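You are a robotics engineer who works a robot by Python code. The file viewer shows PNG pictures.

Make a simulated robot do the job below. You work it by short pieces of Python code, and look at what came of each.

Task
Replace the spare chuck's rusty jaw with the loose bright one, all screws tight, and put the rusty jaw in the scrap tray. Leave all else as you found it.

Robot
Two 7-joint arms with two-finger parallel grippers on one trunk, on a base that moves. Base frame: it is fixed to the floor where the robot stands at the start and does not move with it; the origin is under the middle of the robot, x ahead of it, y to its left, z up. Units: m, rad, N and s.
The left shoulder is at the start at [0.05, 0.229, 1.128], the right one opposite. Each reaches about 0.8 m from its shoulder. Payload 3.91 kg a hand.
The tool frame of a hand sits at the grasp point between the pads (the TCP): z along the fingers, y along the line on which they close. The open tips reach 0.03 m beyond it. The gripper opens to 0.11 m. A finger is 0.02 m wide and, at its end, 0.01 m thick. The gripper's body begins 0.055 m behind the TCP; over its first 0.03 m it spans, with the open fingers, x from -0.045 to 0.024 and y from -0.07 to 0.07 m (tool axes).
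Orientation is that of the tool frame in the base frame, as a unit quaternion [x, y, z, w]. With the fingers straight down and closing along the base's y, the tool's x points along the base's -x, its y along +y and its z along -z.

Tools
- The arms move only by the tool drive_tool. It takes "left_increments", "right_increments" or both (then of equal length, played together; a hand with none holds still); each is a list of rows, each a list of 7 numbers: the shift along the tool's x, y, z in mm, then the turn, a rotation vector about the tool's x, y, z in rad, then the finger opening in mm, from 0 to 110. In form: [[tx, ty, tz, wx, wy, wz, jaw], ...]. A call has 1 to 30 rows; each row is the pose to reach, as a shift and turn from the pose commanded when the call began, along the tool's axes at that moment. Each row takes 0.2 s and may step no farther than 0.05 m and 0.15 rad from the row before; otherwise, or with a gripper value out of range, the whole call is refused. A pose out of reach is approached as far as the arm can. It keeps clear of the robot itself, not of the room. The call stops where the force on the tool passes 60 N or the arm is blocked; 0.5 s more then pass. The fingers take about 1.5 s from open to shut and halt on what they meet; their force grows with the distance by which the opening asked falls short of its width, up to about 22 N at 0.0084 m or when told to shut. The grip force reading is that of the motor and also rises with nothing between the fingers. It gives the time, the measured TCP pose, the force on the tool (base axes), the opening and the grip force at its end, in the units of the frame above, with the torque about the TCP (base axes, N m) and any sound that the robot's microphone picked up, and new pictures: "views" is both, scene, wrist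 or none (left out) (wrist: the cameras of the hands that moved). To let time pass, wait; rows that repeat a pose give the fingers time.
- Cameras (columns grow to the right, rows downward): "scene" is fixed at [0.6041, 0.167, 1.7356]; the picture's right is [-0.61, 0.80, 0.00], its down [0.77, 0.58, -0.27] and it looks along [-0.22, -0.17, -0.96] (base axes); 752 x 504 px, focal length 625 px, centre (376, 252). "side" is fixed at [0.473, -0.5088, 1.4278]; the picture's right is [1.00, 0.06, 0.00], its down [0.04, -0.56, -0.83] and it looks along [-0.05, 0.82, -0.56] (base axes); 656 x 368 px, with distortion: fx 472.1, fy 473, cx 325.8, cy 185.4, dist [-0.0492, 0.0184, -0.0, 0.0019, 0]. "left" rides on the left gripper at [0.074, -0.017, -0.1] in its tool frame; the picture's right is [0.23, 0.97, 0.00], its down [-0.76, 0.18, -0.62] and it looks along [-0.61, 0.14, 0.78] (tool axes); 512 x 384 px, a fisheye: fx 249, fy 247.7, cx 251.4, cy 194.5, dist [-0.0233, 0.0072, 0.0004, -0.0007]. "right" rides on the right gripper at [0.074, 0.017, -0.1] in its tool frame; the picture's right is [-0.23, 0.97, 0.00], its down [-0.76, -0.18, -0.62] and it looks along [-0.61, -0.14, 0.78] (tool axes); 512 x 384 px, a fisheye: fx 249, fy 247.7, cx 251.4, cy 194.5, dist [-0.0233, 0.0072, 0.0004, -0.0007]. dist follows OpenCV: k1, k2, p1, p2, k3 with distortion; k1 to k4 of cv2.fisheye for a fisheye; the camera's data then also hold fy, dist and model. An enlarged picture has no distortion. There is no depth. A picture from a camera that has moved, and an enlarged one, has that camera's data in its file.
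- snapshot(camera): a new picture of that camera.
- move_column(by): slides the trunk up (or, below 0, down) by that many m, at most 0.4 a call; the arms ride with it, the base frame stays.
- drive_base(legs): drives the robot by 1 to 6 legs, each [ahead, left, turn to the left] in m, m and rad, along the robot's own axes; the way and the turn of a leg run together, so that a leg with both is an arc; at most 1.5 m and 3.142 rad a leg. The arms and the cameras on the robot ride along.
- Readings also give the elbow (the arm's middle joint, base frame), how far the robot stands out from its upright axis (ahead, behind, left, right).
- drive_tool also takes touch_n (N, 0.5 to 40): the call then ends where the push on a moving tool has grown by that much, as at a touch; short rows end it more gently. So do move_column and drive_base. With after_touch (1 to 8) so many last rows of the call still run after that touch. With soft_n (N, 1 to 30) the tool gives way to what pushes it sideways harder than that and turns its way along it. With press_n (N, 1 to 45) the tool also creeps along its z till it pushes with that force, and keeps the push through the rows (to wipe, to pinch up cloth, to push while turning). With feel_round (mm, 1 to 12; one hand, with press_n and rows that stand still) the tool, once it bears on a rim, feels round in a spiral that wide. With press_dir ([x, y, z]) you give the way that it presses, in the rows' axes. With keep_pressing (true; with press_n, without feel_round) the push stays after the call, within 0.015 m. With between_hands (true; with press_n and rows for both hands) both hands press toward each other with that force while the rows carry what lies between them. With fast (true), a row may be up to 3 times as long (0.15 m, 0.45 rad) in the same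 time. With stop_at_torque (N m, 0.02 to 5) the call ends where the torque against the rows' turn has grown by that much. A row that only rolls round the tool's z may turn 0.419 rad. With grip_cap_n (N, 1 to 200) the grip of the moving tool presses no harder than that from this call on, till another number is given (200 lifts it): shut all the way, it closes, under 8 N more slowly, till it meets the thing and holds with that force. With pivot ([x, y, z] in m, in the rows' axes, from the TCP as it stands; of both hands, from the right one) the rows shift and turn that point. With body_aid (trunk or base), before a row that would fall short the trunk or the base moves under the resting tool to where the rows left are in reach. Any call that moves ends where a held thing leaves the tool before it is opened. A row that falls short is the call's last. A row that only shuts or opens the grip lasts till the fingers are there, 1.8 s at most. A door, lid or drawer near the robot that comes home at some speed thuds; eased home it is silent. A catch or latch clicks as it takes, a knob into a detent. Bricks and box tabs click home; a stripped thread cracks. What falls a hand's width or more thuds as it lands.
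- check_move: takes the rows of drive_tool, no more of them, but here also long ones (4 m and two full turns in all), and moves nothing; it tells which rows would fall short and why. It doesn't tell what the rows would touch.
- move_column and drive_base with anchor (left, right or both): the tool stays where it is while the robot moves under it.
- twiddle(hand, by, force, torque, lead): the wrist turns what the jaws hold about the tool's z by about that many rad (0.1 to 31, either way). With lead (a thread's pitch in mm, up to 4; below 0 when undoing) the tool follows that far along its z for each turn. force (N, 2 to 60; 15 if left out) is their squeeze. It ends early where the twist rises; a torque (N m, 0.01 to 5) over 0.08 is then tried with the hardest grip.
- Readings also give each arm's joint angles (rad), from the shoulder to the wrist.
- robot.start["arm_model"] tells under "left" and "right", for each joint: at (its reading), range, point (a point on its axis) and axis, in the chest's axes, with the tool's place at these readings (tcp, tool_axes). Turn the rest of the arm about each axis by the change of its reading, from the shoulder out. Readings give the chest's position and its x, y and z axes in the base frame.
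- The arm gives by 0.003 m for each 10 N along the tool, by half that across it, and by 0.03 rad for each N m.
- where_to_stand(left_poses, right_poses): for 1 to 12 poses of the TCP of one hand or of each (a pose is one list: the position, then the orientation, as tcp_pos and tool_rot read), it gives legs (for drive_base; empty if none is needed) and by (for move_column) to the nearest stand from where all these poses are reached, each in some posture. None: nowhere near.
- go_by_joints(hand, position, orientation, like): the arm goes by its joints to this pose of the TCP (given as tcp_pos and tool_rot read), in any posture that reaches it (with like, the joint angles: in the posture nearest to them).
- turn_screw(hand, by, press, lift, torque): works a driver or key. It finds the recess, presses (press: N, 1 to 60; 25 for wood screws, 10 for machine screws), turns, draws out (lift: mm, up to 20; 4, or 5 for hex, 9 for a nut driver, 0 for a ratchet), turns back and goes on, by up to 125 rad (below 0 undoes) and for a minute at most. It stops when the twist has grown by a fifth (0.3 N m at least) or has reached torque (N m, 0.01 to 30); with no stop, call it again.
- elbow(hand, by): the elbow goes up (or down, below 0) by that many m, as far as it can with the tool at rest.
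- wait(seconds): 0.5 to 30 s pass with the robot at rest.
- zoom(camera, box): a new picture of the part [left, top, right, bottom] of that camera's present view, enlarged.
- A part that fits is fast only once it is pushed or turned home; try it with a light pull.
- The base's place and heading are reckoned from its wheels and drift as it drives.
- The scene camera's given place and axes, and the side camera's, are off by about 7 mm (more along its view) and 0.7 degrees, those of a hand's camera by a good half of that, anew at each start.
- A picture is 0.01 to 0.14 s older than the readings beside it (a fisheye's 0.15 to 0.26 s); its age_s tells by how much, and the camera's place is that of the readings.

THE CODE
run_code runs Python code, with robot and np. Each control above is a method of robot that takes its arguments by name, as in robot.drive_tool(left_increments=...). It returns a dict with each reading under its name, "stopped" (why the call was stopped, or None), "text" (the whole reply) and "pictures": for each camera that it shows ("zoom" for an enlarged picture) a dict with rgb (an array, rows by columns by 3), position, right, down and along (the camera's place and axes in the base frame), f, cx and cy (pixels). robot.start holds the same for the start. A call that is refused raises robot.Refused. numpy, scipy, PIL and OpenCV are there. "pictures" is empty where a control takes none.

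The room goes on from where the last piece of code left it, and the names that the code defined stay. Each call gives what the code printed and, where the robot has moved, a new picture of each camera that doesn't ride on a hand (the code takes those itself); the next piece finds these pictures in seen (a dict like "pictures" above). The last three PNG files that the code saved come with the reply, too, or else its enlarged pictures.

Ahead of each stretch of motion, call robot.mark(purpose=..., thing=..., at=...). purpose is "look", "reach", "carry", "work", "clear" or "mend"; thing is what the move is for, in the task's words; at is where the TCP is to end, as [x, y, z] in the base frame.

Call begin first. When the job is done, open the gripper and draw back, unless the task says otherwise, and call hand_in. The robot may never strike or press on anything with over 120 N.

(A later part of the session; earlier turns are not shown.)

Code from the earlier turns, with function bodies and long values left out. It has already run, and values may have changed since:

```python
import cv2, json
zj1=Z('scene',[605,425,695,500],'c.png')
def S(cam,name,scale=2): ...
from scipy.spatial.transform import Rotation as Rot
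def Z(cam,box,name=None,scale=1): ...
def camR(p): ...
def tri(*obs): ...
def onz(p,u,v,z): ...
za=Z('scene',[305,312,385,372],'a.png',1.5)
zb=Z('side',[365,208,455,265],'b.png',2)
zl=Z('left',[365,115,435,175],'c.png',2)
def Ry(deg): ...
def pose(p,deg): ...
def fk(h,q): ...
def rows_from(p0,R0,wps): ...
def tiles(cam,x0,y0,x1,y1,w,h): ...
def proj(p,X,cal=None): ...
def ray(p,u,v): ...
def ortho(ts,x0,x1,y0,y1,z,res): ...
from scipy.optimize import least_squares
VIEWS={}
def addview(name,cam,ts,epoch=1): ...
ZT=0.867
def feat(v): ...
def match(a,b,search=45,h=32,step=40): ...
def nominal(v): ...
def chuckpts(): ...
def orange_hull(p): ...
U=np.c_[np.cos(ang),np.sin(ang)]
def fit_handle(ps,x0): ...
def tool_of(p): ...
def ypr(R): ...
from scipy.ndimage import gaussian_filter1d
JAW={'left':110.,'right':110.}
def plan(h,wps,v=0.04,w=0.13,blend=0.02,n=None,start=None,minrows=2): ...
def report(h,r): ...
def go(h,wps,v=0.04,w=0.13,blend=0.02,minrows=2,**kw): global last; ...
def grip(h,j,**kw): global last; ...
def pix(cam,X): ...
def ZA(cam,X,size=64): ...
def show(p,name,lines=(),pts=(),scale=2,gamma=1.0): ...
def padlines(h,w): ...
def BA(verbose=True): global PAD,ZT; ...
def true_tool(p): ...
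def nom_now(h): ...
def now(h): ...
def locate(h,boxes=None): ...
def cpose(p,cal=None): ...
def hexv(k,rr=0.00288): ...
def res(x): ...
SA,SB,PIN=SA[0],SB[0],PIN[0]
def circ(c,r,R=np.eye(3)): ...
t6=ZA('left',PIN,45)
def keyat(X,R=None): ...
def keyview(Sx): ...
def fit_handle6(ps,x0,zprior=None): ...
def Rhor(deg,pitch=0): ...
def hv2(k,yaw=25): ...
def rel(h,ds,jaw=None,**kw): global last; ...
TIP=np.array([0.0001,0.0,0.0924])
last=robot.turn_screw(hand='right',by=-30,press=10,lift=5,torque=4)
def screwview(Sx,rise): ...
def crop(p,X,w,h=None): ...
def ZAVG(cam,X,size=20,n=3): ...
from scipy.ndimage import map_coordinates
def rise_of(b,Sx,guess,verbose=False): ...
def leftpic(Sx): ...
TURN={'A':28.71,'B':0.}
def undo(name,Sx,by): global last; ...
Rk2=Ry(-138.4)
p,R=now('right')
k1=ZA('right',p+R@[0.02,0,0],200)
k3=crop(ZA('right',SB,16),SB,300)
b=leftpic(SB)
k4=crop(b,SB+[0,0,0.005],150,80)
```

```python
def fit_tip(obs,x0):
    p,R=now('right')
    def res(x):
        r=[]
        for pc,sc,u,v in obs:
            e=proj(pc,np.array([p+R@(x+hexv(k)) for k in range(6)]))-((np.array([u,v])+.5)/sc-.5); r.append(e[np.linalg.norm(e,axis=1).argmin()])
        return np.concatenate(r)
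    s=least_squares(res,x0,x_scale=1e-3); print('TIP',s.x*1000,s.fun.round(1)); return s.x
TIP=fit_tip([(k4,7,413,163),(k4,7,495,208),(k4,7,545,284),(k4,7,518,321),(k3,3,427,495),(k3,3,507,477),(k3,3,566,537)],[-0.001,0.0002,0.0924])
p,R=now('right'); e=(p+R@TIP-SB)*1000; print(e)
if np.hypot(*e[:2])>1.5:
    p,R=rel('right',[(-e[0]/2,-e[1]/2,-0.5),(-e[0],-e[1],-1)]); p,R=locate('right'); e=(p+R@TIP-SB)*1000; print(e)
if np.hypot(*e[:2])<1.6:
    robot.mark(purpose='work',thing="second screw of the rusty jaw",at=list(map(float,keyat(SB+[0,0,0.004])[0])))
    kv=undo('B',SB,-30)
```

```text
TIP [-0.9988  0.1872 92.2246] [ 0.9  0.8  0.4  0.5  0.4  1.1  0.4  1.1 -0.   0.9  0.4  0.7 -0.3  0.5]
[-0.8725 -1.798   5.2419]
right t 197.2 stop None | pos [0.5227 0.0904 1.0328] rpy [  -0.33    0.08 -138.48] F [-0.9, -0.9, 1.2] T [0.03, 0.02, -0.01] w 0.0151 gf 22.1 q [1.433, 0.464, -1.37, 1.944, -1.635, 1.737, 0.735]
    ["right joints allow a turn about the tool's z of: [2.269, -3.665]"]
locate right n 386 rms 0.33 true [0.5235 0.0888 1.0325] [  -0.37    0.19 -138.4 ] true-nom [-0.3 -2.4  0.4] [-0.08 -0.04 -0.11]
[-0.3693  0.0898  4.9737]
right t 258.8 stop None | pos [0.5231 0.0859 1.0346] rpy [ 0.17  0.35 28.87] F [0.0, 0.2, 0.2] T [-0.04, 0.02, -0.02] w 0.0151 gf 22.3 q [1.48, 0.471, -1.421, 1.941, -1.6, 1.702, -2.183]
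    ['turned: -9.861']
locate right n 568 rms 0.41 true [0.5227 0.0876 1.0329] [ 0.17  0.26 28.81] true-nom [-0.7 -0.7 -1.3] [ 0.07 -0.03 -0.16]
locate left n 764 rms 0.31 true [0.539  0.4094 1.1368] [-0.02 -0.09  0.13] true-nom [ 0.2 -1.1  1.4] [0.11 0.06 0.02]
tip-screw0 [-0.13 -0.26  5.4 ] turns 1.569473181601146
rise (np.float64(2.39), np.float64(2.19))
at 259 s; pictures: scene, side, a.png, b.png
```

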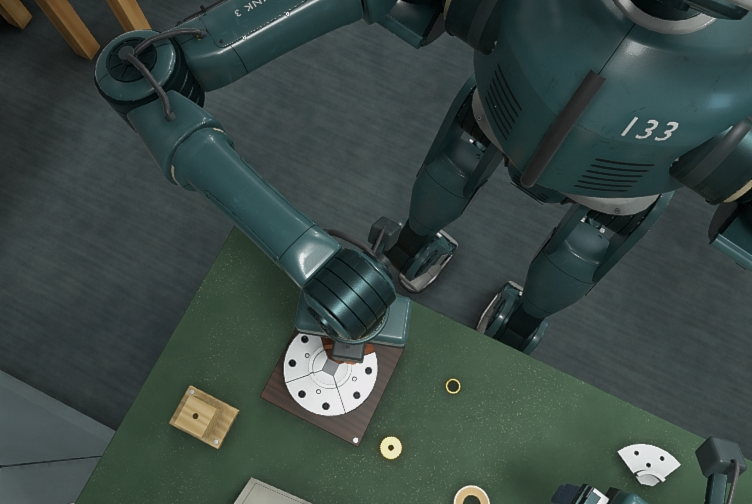

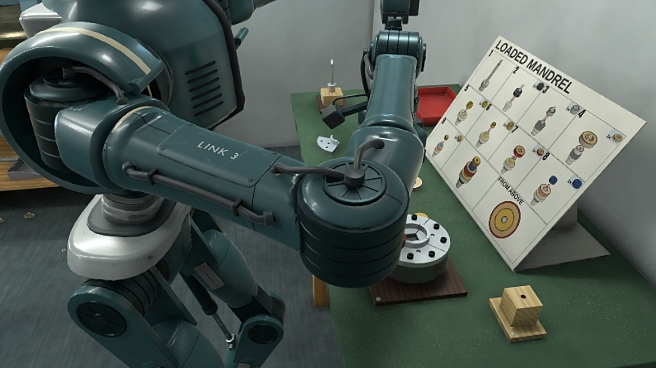

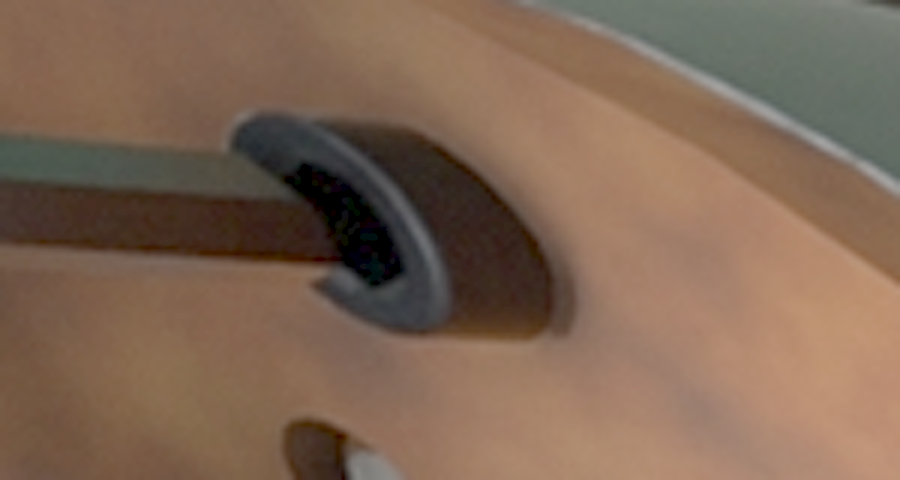

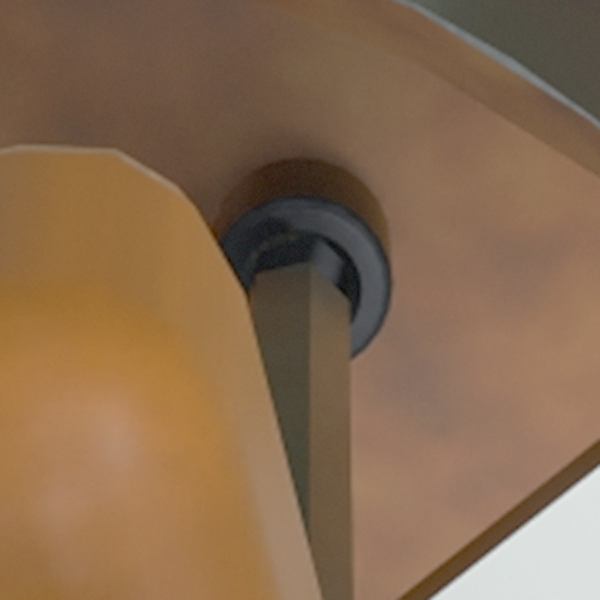

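```python
kv=undo('B',SB,-16)
```

```text
right t 304.4 stop None | pos [0.5226 0.0874 1.0327] rpy [ 0.34  0.68 33.63] F [0.2, -0.4, 0.0] T [0.0, -0.01, 0.01] w 0.0151 gf 21.9 q [1.491, 0.473, -1.435, 1.937, -1.588, 1.693, -2.269]
    ['turned: -14.067']
locate right n 554 rms 0.41 true [0.5223 0.0872 1.0335] [ 0.27  0.64 33.67] true-nom [-1.  -0.9 -0.5] [-0.01 -0.07 -0.12]
locate left n 768 rms 0.32 true [0.5392 0.4094 1.1366] [-0.03 -0.08  0.12] true-nom [ 0.4 -1.   1.2] [0.1  0.07 0.01]
tip-screw0 [-1.13 -0.82  6.05] turns 3.808371796912303
rise (np.float64(4.57), np.float64(4.27))
at 304 s; pictures: scene, side, a.png, b.png
```

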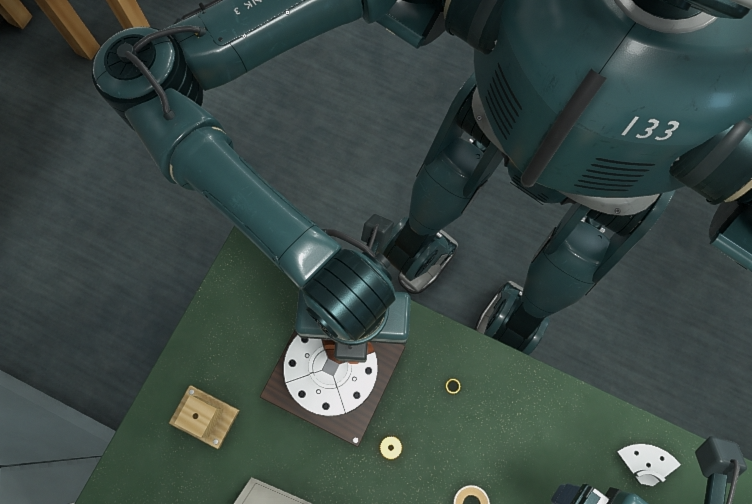

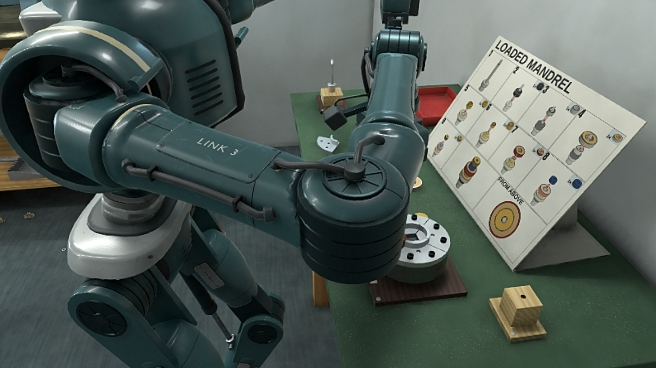

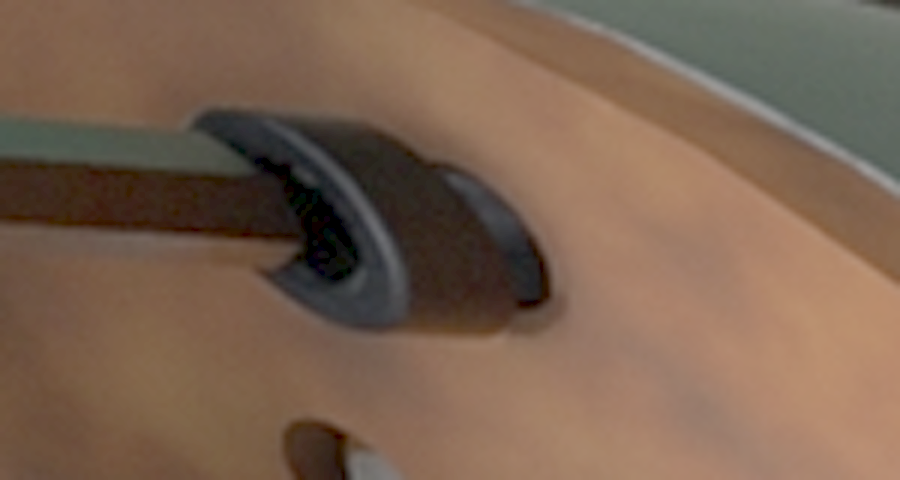

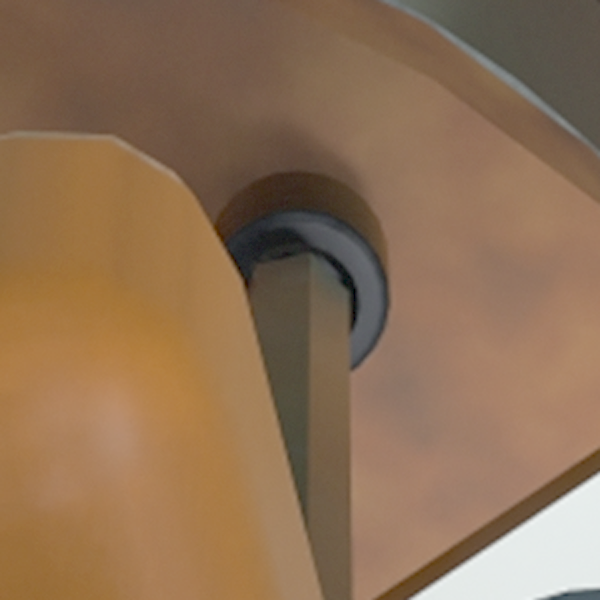

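```python
def fit_head(pics,x0,tilt=True,verbose=True):
    """silhouette edge fit of a 10x6 mm head; x0 = centre of its top"""
    a=np.linspace(0,2*np.pi,90,endpoint=False); ring=np.c_[np.cos(a),np.sin(a),0*a]
    prof=[(0.0044,0),(0.0049,-0.0005),(0.0049,-0.0055),(0.0044,-0.006)]
    M=np.concatenate([ring*r+[0,0,z] for r,z in prof]); x=np.array(x0,float)
    for it,rng in enumerate((0.0012,0.0007,0.0005)):
        E=[]
        for pc in pics:
            uv=proj(pc,M+x); k=(uv@U.T).argmax(0); o,Rc=cpose(pc); sc=pc['f']/((x-o)@Rc[:,2])
            t=np.linspace(-rng,rng,41)*sc; S_=uv[k][:,None]+t[None,:,None]*U[:,None]
            g=np.log(cv2.GaussianBlur(pc['rgb'].astype(np.float32),(0,0),0.7).max(2)+15)
            d=np.gradient(map_coordinates(g,[S_[...,1],S_[...,0]],order=1),axis=1)/(t[1]-t[0]); d=gaussian_filter1d(d,1.5,axis=1); j=d.argmax(1)
            ok=(d.max(1)>0.06)&(j>0)&(j<40); E.append((pc,k[ok],(uv[k]*U).sum(1)[ok]+t[j][ok],U[ok],sc))
        f=lambda x:np.concatenate([((proj(pc,M[k]+x)*u).sum(1)-h)/sc*1000 for pc,k,h,u,sc in E]+[(x-x0)*[20,20,100]])
        s=least_squares(f,x,x_scale=1e-3,loss='cauchy',f_scale=0.1); x=s.x
    if verbose: print('head fit n',[len(e[1]) for e in E],'med',np.median(abs(s.fun)).round(3))
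    return x
bA,bB=leftpic(SA),leftpic(SB); cA,cB=ZA('right',SA,16),ZA('right',SB,16)
print('ref',(fit_head([za,zb,t6],SA)-SA)*1000,(fit_head([za,zb,t6],SB)-SB)*1000)
hB=fit_head([bB,cB],SB+[0,0,.004]); print('B',(hB-SB)*1000)
L=[circ(SB+[0,0,.0035],.0049),circ(SB+[0,0,-.0015],.0049),circ(PIN,.0033)]
show(crop(bB,SB,150,110),'a.png',L,gamma=.5,scale=6); show(cB,'b.png',L,gamma=.5)
```

```text
head fit n [62, 72, 43] med 0.076
head fit n [59, 72, 33] med 0.066
ref [0.1294 0.0437 0.1256] [ 0.154   0.0457 -0.0144]
head fit n [53, 44] med 0.064
B [ 0.0523 -0.2507  3.8606]
at 304 s; pictures: a.png, b.png
```

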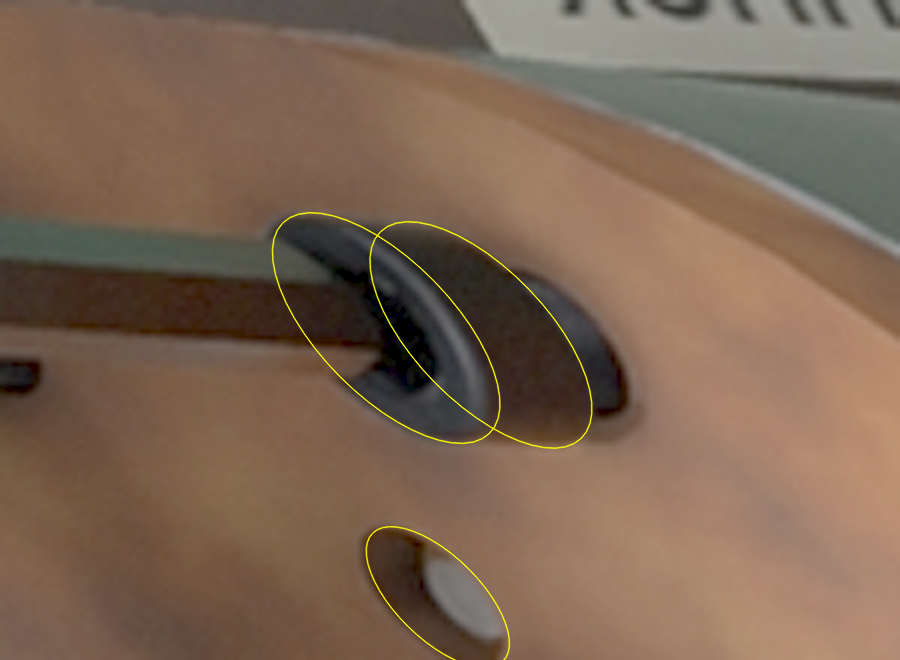

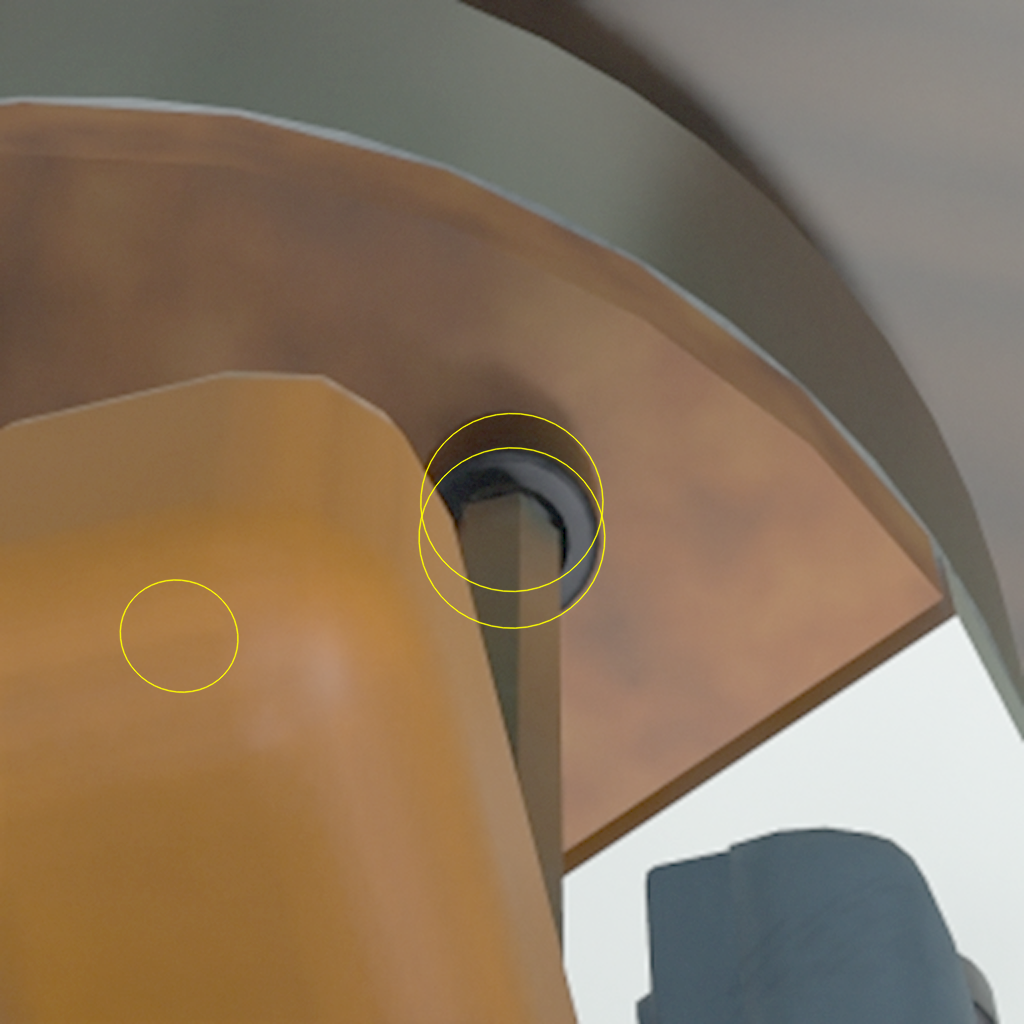

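```python
kv=undo('B',SB,-3)
hB=fit_head([leftpic(SB),ZA('right',SB,16)],SB+[0,0,.004]); print('B',(hB-SB)*1000)
```

```text
right t 314.9 stop None | pos [0.5221 0.0877 1.03  ] rpy [ 0.15  0.85 17.79] F [-0.1, 0.2, -0.7] T [0.0, -0.03, 0.0] w 0.0151 gf 21.7 q [1.482, 0.471, -1.445, 1.936, -1.599, 1.682, -1.993]
    ['turned: -2.967']
locate right n 574 rms 0.43 true [0.5226 0.088  1.0301] [ 0.02  0.87 17.5 ] true-nom [-0.5 -0.6 -0.4] [-0.12 -0.04 -0.41]
locate left n 766 rms 0.3 true [0.5393 0.4096 1.1365] [-0.03 -0.07  0.14] true-nom [ 0.4 -0.8  1. ] [0.1  0.08 0.02]
tip-screw0 [-0.9  -0.46  2.57] turns 4.280598440235556
rise (np.float64(5.67), np.float64(5.77))
head fit n [22, 41] med 0.036
B [-0.0924 -0.3256  4.9797]
at 315 s; pictures: scene, side, a.png, b.png
```

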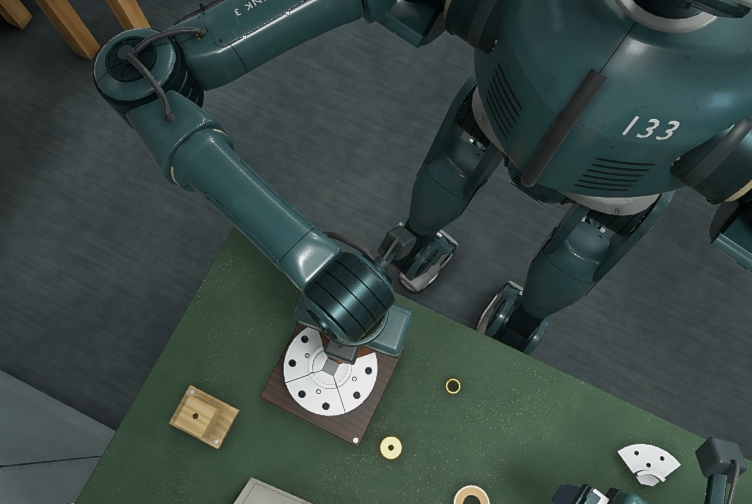

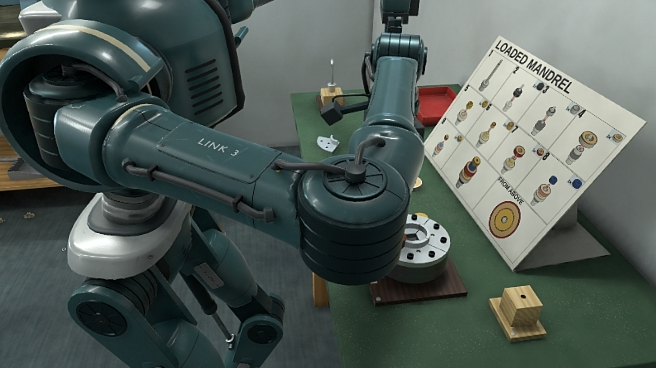

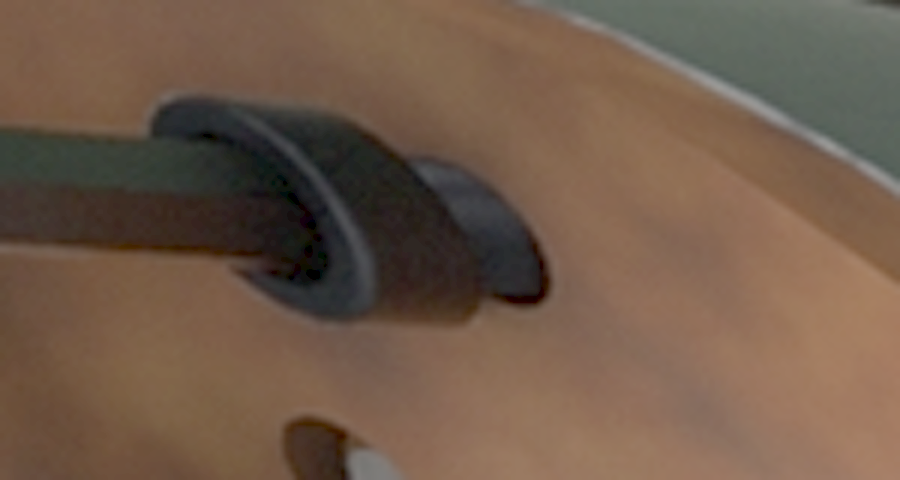

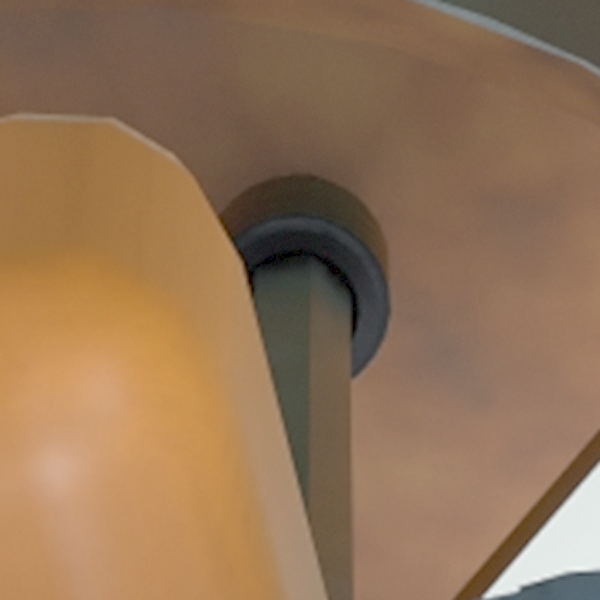

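```python
robot.mark(purpose='clear',thing='T-handle hex key',at=[0.64,-0.10,1.04])
rel('right',[(0.6,0.3,0.5),(0.7,0.3,2.5),(0.7,0.3,5)])
p,R=locate('right'); locate('left'); b=leftpic(SB)
hB=fit_head([b,ZA('right',SB,16)],SB+[0,0,.004]); print('B',(hB-SB)*1000,'tip',(p+R@TIP-SB)*1000)
show(crop(b,SB+[0,0.0,0.003],150,80),'a.png',gamma=.5,scale=6)
```

```text
right t 315.8 stop None | pos [0.5244 0.0883 1.0341] rpy [ 0.09  0.81 17.32] F [-0.1, 0.7, -1.1] T [-0.03, 0.0, -0.03] w 0.0151 gf 21.9 q [1.449, 0.463, -1.388, 1.932, -1.613, 1.733, -1.995]
    ["right joints allow a turn about the tool's z of: [4.887, -0.873]"]
locate right n 583 rms 0.43 true [0.5235 0.0883 1.0335] [ 0.16  0.96 17.67] true-nom [-1.4 -0.6 -1. ] [-0.05  0.1  -0.05]
locate left n 786 rms 0.3 true [0.5391 0.4095 1.1365] [-0.03 -0.07  0.13] true-nom [ 0.3 -0.9  1.1] [0.1  0.07 0.01]
head fit n [55, 41] med 0.051
B [-0.1661 -0.3895  3.8436] tip [-0.2425  0.0558  6.0418]
at 316 s; pictures: scene, side, a.png
```

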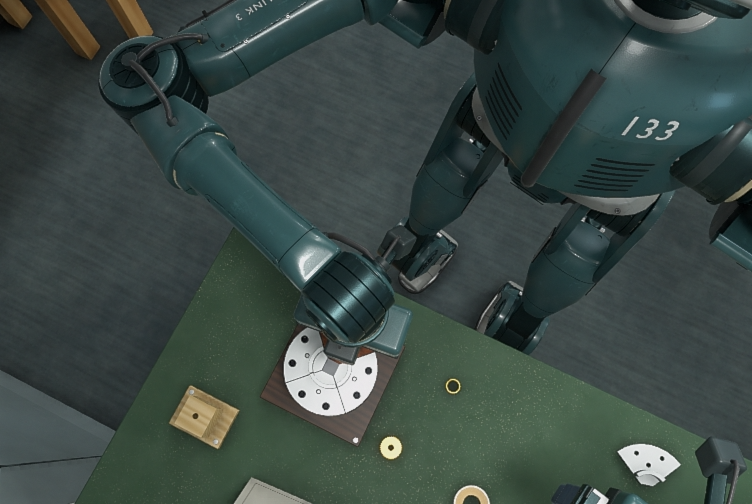

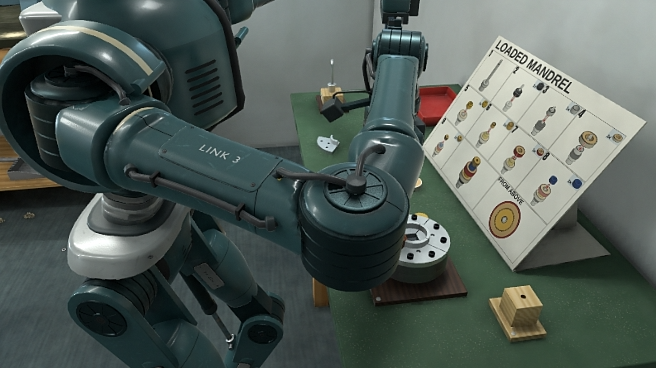

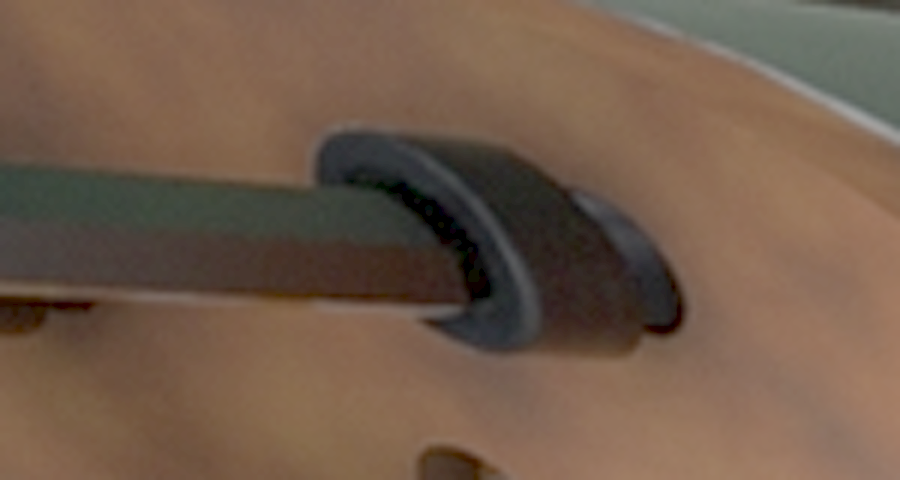

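```python
def go2(WL,WR,vl=0.035,vr=0.02,bl=0.015,br=0.008):
    global last
    n=max(len(plan('left',WL,v=vl,blend=bl)),len(plan('right',WR,v=vr,blend=br)))
    a=plan('left',WL,v=vl,blend=bl,n=n); b=plan('right',WR,v=vr,blend=br,n=n)
    c=robot.check_move(left_increments=a,right_increments=b)
    if 'every row is in reach' not in c['text']: print('CHECK:',c['text']); raise RuntimeError('not in reach')
    last=robot.drive_tool(left_increments=a,right_increments=b); JAW['left']=a[-1][6]; JAW['right']=b[-1][6]
    report('left',last); report('right',last)
CY=np.degrees(np.arctan2(*(SB-SA)[[1,0]]))-90; print('chuck yaw',CY)
ZJ=PIN[2]; Rs=Ry(CY); GB=np.array([hB[0],hB[1],ZJ+0.0025+0.03])
p,R=now('right'); PARK=keyat([0.705,-0.045,0.935],Ry(-108))
robot.mark(purpose='reach',thing='second screw of the rusty jaw (left hand; the right takes the key aside)',at=list(map(float,GB)))
go2([(GB+[0,0.03,0.06],Rs,24),(GB+[0,0,0.018],Rs,20)],[(p+[0,0,0.02],R,0),keyat([0.66,-0.01,0.958],Ry(-80)),PARK])
locate('right'); p,R=locate('left')
a=ZA('left',SB,60); b=ZA('right',PIN,40); show(a,'a.png',gamma=.6,scale=1.5); show(b,'b.png',gamma=.6,scale=1.5)
hB=fit_head([a,b],hB); print((hB-SB)*1000)
```

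```text
chuck yaw 11.653473323445752
left t 320.3 stop None | pos [0.5232 0.0867 0.9815] rpy [ 0.24  0.18 11.52] F [0.2, -0.5, 0.6] T [-0.01, 0.0, -0.02] w 0.0202 gf 0.1 q [1.456, 0.099, -1.574, 1.644, -1.682, 1.566, -1.396]
    ["left joints allow a turn about the tool's z of: [1.571, -4.538]", "right joints allow a turn about the tool's z of: [3.491, -2.443]"]
right t 320.3 stop None | pos [ 0.7052 -0.0453  1.0284] rpy [  -0.12    0.04 -108.09] F [0.7, 0.0, -0.9] T [0.05, 0.02, 0.03] w 0.0151 gf 22.4 q [1.461, 0.525, -1.349, 1.241, -1.714, 1.693, -0.559]
    ["left joints allow a turn about the tool's z of: [1.571, -4.538]", "right joints allow a turn about the tool's z of: [3.491, -2.443]"]
locate right n 233 rms 0.56 true [ 0.7056 -0.0435  1.0289] [   0.06    0.01 -107.81] true-nom [-1.   1.2 -0.6] [ 0.13 -0.12  0.24]
locate left n 406 rms 0.4 true [0.5229 0.0873 0.9804] [ 0.18  0.12 11.61] true-nom [ 0.  -0.3  0.1] [ 0.05 -0.01  0.11]
head fit n [70, 69] med 0.106
[-0.1185 -0.241   3.9656]
at 320 s; pictures: scene, side, a.png, b.png
```

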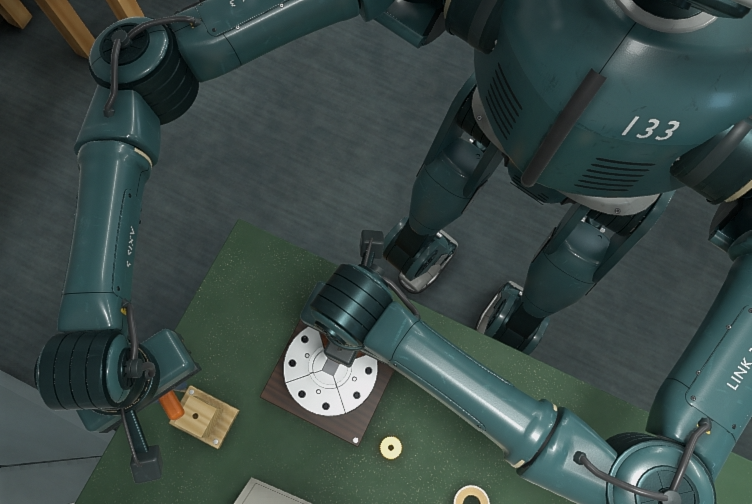

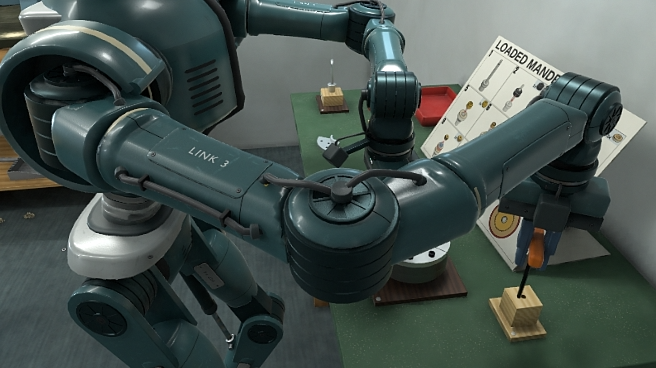

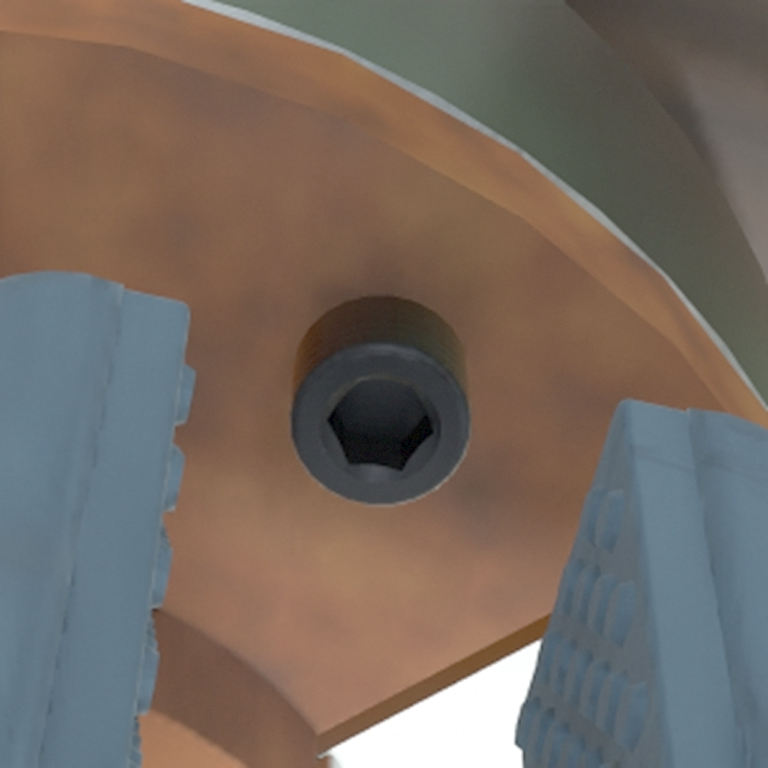

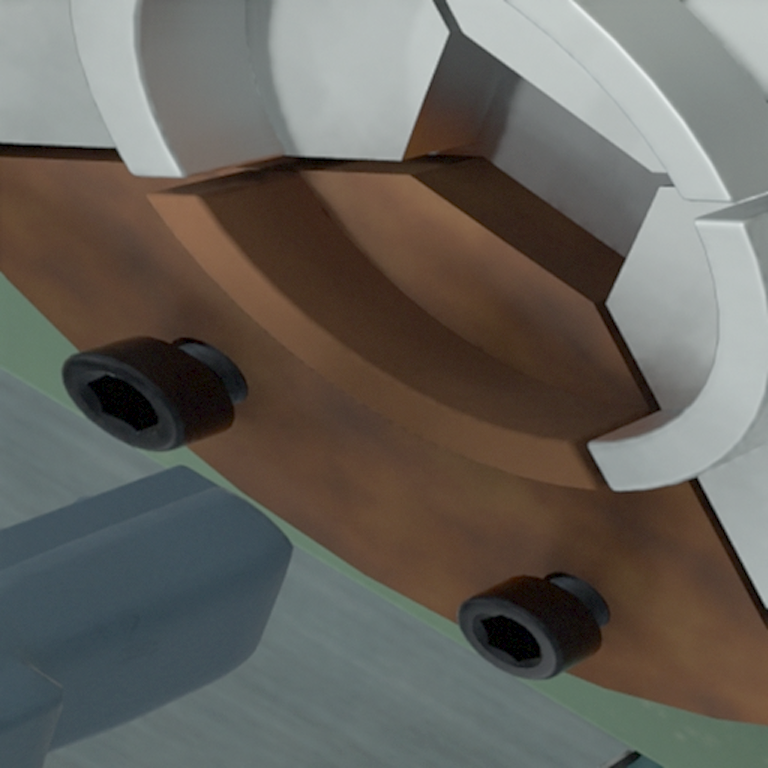

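```python
zl['pose']=VIEWS['L0']['pose']
NA=tri((zj1,286,189),(zl,344/2,513.5/2)); NB=tri((zj1,457.5,225),(zl,605/2,464/2)); NP=tri((zj1,366.5,269.5),(zl,455.5/2,566.5/2)); print(NA,NB,NP)
NA,NB,NP=NA[0],NB[0],NP[0]; NY=np.degrees(np.arctan2(*(NB-NA)[[1,0]]))-90; print('yaw',NY,'spacing',np.linalg.norm(NA-NB),np.linalg.norm(SA-SB),'thick',NA[2]-ZT)
def Rz(d): return Rot.from_euler('z',d,degrees=True).as_matrix()
MN=(NA+NB)/2; MC=(SA+SB)/2+[0.00014,0.00004,0]; MC[2]=ZJ
loc=lambda X:(Rz(NY).T@(X-MN)*1000).round(2); locC=lambda X:(Rz(CY).T@(X-MC)*1000).round(2)
print('pin',loc(NP),locC(PIN))
for n,a,b in [('outer corner A',(159,179),(156,569)),('outer corner B',(583,267),(795,448)),('inner corner B',(398,410),(479,707)),('rim top outer B',(480,369),(617,662)),('rim top inner B',(461,382),(587,688)),('rim top outer A',(289,326),(339,713)),('rim top inner A',(304,348),(355,728))]:
    X,e=tri((zj1,*a),(zl,b[0]/2,b[1]/2)); print(n,loc(X),e)
for n,a in [('outer A',(210,139)),('outer B',(937,494)),('inner A',(357,584)),('inner B',(496,651)),('nb outer A',(198,145)),('nb outer B',(941,508)),('nb inner A',(344,590)),('nb inner B',(500,661))]: print(n,locC(onz(za,a[0]/1.5,a[1]/1.5,ZJ)))
print('rim mid outer',locC(onz(za,512/1.5,441/1.5,ZJ+.011)),'inner',locC(onz(za,491/1.5,487/1.5,ZJ+.011)))
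GB=np.array([hB[0],hB[1],ZJ+0.0025+0.03])
go('left',[(GB,Rs,17)],v=0.012)
p,R=locate('left'); print('head top in tool',R.T@(hB-p)*1000)
show(ZA('left',SB,60),'a.png',gamma=.6,scale=1)
```

```text
(array([0.4098, 0.4689, 0.8697]), [np.float64(0.01), np.float64(0.01)]) (array([0.395 , 0.4995, 0.8698]), [np.float64(0.02), np.float64(0.02)]) (array([0.4132, 0.4894, 0.8698]), [np.float64(0.0), np.float64(0.0)])
yaw 25.902425834245008 spacing 0.033926431916763845 0.03401230865135152 thick 0.009043965583481528
pin [11.99 -0.03  0.05] [11.97 -0.06  0.  ]
outer corner A [  3.15 -41.83  -0.01] [np.float64(0.08), np.float64(0.08)]
outer corner B [ 2.98 41.75  0.34] [np.float64(0.08), np.float64(0.08)]
inner corner B [36.92  8.06  0.32] [np.float64(0.03), np.float64(0.03)]
rim top outer B [26.24 18.87 10.25] [np.float64(0.07), np.float64(0.07)]
rim top inner B [29.35 15.22 10.89] [np.float64(0.13), np.float64(0.13)]
rim top outer A [ 25.8  -18.67  11.15] [np.float64(0.01), np.float64(0.01)]
rim top inner A [ 29.3  -15.44  10.64] [np.float64(0.18), np.float64(0.18)]
outer A [  2.9 -42.    0. ]
outer B [ 2.97 41.89  0.  ]
inner A [37.07 -7.48  0.  ]
inner B [36.93  8.35  0.  ]
nb outer A [  4.   -42.83   0.  ]
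nb outer B [ 4.07 42.88  0.  ]
nb inner A [38.19 -8.4   0.  ]
nb inner B [37.65  9.17  0.  ]
rim mid outer [18.15  1.31 11.  ] inner [23.22  1.48 11.  ]
left t 321.4 stop None | pos [0.5228 0.0903 0.9617] rpy [-0.27 -0.13 11.69] F [0.9, -0.2, 0.2] T [0.03, 0.03, -0.01] w 0.017 gf 0.1 q [1.426, 0.106, -1.602, 1.646, -1.721, 1.531, -1.396]
    ["left joints allow a turn about the tool's z of: [1.571, -4.538]"]
locate left n 344 rms 0.41 true [0.5228 0.0885 0.9621] [-0.29 -0.17 11.6 ] true-nom [ 0.  -2.2  0.5] [ 0.03 -0.05  0.01]
head top in tool [-0.1011 -0.0949 22.8978]
at 321 s; pictures: scene, side, a.png
```

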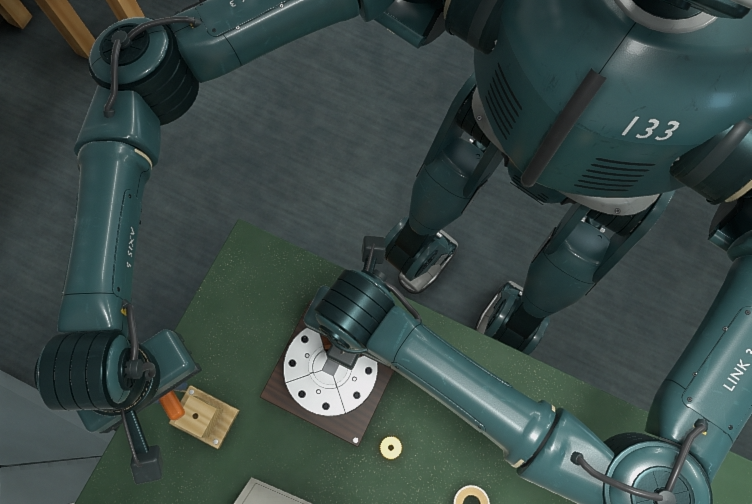

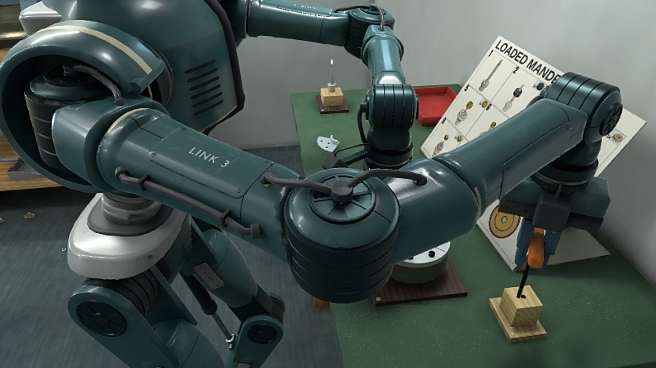

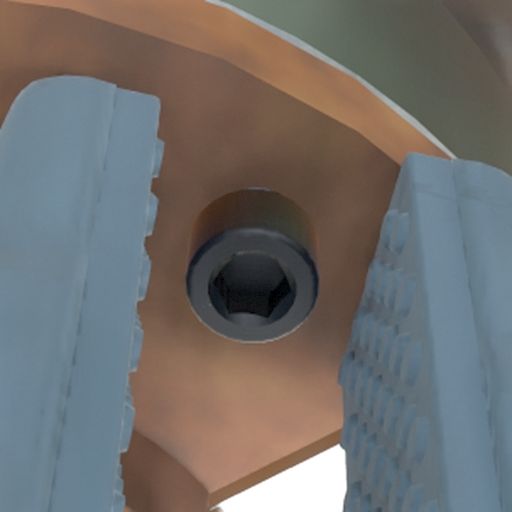

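```python
grip('left',0); p,R=locate('left')
robot.mark(purpose='carry',thing="second screw (into the bright jaw's hole)",at=list(map(float,NB+[0,0,0.034])))
rel('left',[(0,0,2),(0,0,6),(0,0,11),(0,0,16)],touch_n=6)
p,R=locate('left'); locate('right')
hp=p+R@[0,0,0.0229]; a=ZA('left',hp-[0,0,.008],40); b=ZA('right',hp-[0,0,.008],30)
show(a,'a.png',gamma=.6); show(b,'b.png',gamma=.6)
```

```text
left t 322.2 stop None | pos [0.5229 0.0885 0.9619] rpy [-0.28 -0.17 11.59] F [-0.3, -0.7, -0.5] T [-0.01, 0.04, 0.0] w 0.0091 gf 21.6 q [1.426, 0.106, -1.602, 1.644, -1.721, 1.529, -1.396]
    ["left joints allow a turn about the tool's z of: [1.571, -4.538]"]
locate left n 346 rms 0.43 true [0.5229 0.0883 0.9614] [-0.3  -0.17 11.6 ] true-nom [ 0.  -2.3 -0.1] [ 0.01 -0.06  0.02]
left t 323.4 stop None | pos [0.5221 0.0874 0.9767] rpy [-0.27 -0.34 11.63] F [0.2, 0.5, -0.6] T [0.01, 0.02, -0.03] w 0.0091 gf 21.8 q [1.45, 0.11, -1.581, 1.656, -1.695, 1.553, -1.395]
    ["left joints allow a turn about the tool's z of: [1.571, -4.538]"]
locate left n 404 rms 0.5 true [0.5232 0.0891 0.9759] [-0.31 -0.25 11.56] true-nom [ 1.1 -0.6 -0.9] [-0.03  0.03 -0.05]
locate right n 234 rms 0.51 true [ 0.7057 -0.044   1.0286] [  -0.06   -0.04 -108.09] true-nom [-0.8  0.5 -0.8] [ 0.04 -0.14 -0.13]
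at 323 s; pictures: scene, side, a.png, b.png
```

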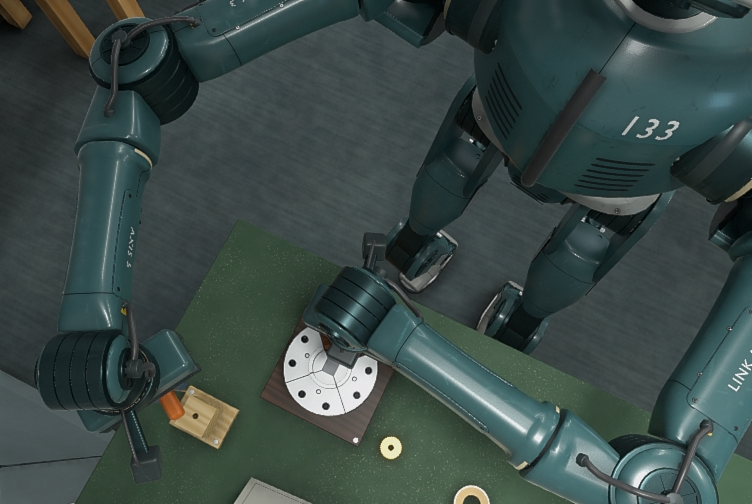

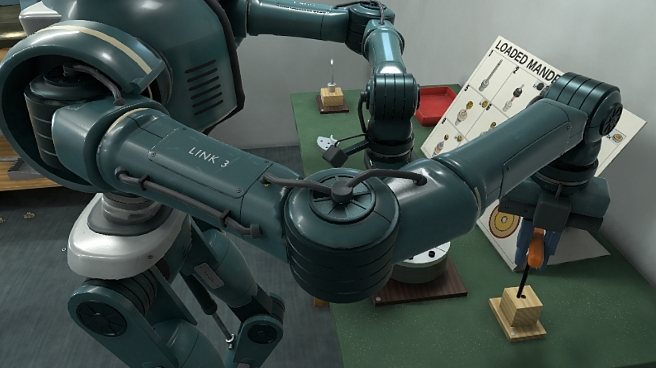

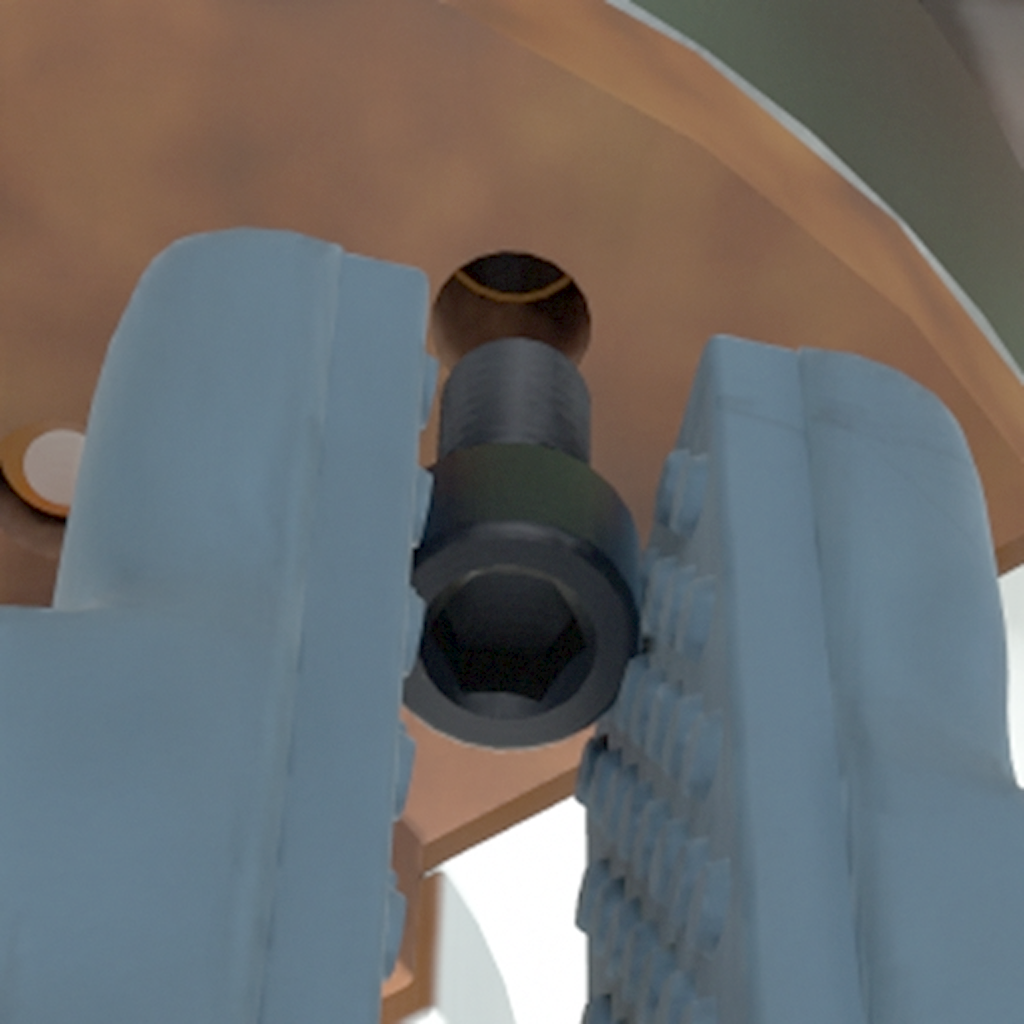

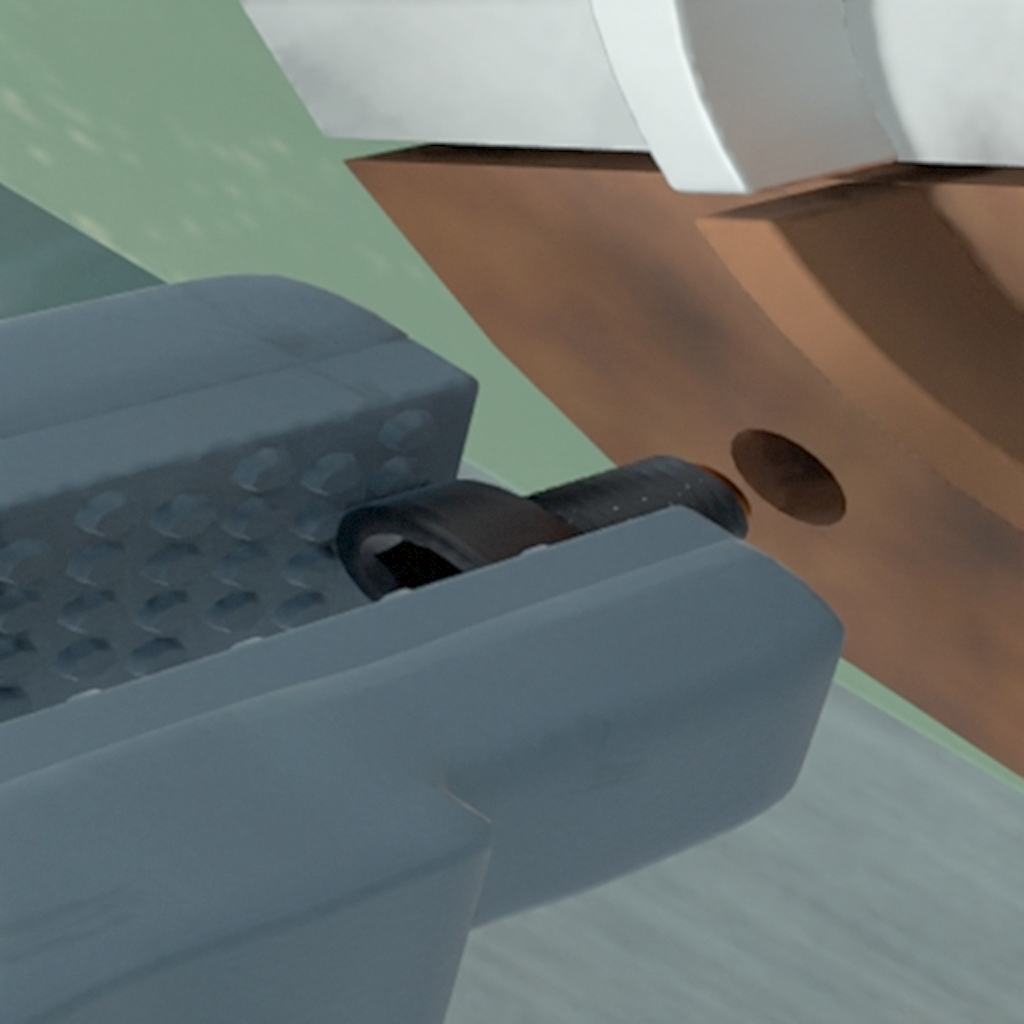

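```python
def fit_circle(obs,x0,r,Rc=np.eye(3),fixz=None):
    aa=np.linspace(0,2*np.pi,720); C=np.c_[r*np.cos(aa),r*np.sin(aa),0*aa]@Rc.T
    def res(x):
        out=[]
        for pc,sc,pts in obs:
            uv=proj(pc,C+x); c=proj(pc,x)
            for q in pts:
                q=(np.array(q)+.5)/sc-.5; d=np.linalg.norm(uv-q,axis=1); k=d.argmin(); t=uv[(k+1)%720]-uv[k-1]; n=np.array([t[1],-t[0]])/np.linalg.norm(t); out.append((q-uv[k])@n)
        if fixz is not None: out.append((x[2]-fixz)*1e5)
        return np.array(out)
    s=least_squares(res,x0,x_scale=1e-3,diff_step=1e-5); return s.x,s.fun.round(1)
e,f=fit_circle([(a,2,[(516,338),(470,352),(562,352),(441,395),(590,398)]),(b,2,[(665,456),(700,467),(735,494),(748,522)])],hp-[0,0,.018],0.00295); print('end',R.T@(e-p)*1000,f)
t,f=fit_circle([(a,2,[(507,749),(640,630),(430,722),(590,720),(507,522)]),(b,2,[(336,545),(350,510),(365,592)])],hp,0.0049); print('head',R.T@(t-p)*1000,f)
hl,f=fit_circle([(a,2,[(512,250),(591,320),(433,310),(460,266),(565,268)]),(b,2,[(731,450),(755,429),(846,503),(825,525),(815,455)])],SB-[0,0,.006],0.0033); print('hole',(hl-SB)*1000,f)
SE=R.T@(e-p)
L=[circ(e,.00295),circ(t,.0049),circ(hl,.0033)]; show(a,'a.png',L,gamma=.6,scale=1.5); show(b,'b.png',L,gamma=.6,scale=1.5)
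```

```text
end [ 0.0856  0.039  39.8764] [-0.  -0.2 -0.3 -1.3 -0.2 -0.9 -0.4 -0.3  1.3]
head [-0.0041 -0.0254 22.1693] [ 0.1  1.3  1.8  2.6  2.4 -1.  -1.8  0.1]
hole [ 0.0824  0.0189 -5.7885] [-0.1  0.6 -0.5 -0.7 -0.3 -0.8 -0.7  0.6  0.6 -0.4]
at 323 s; pictures: a.png, b.png
```

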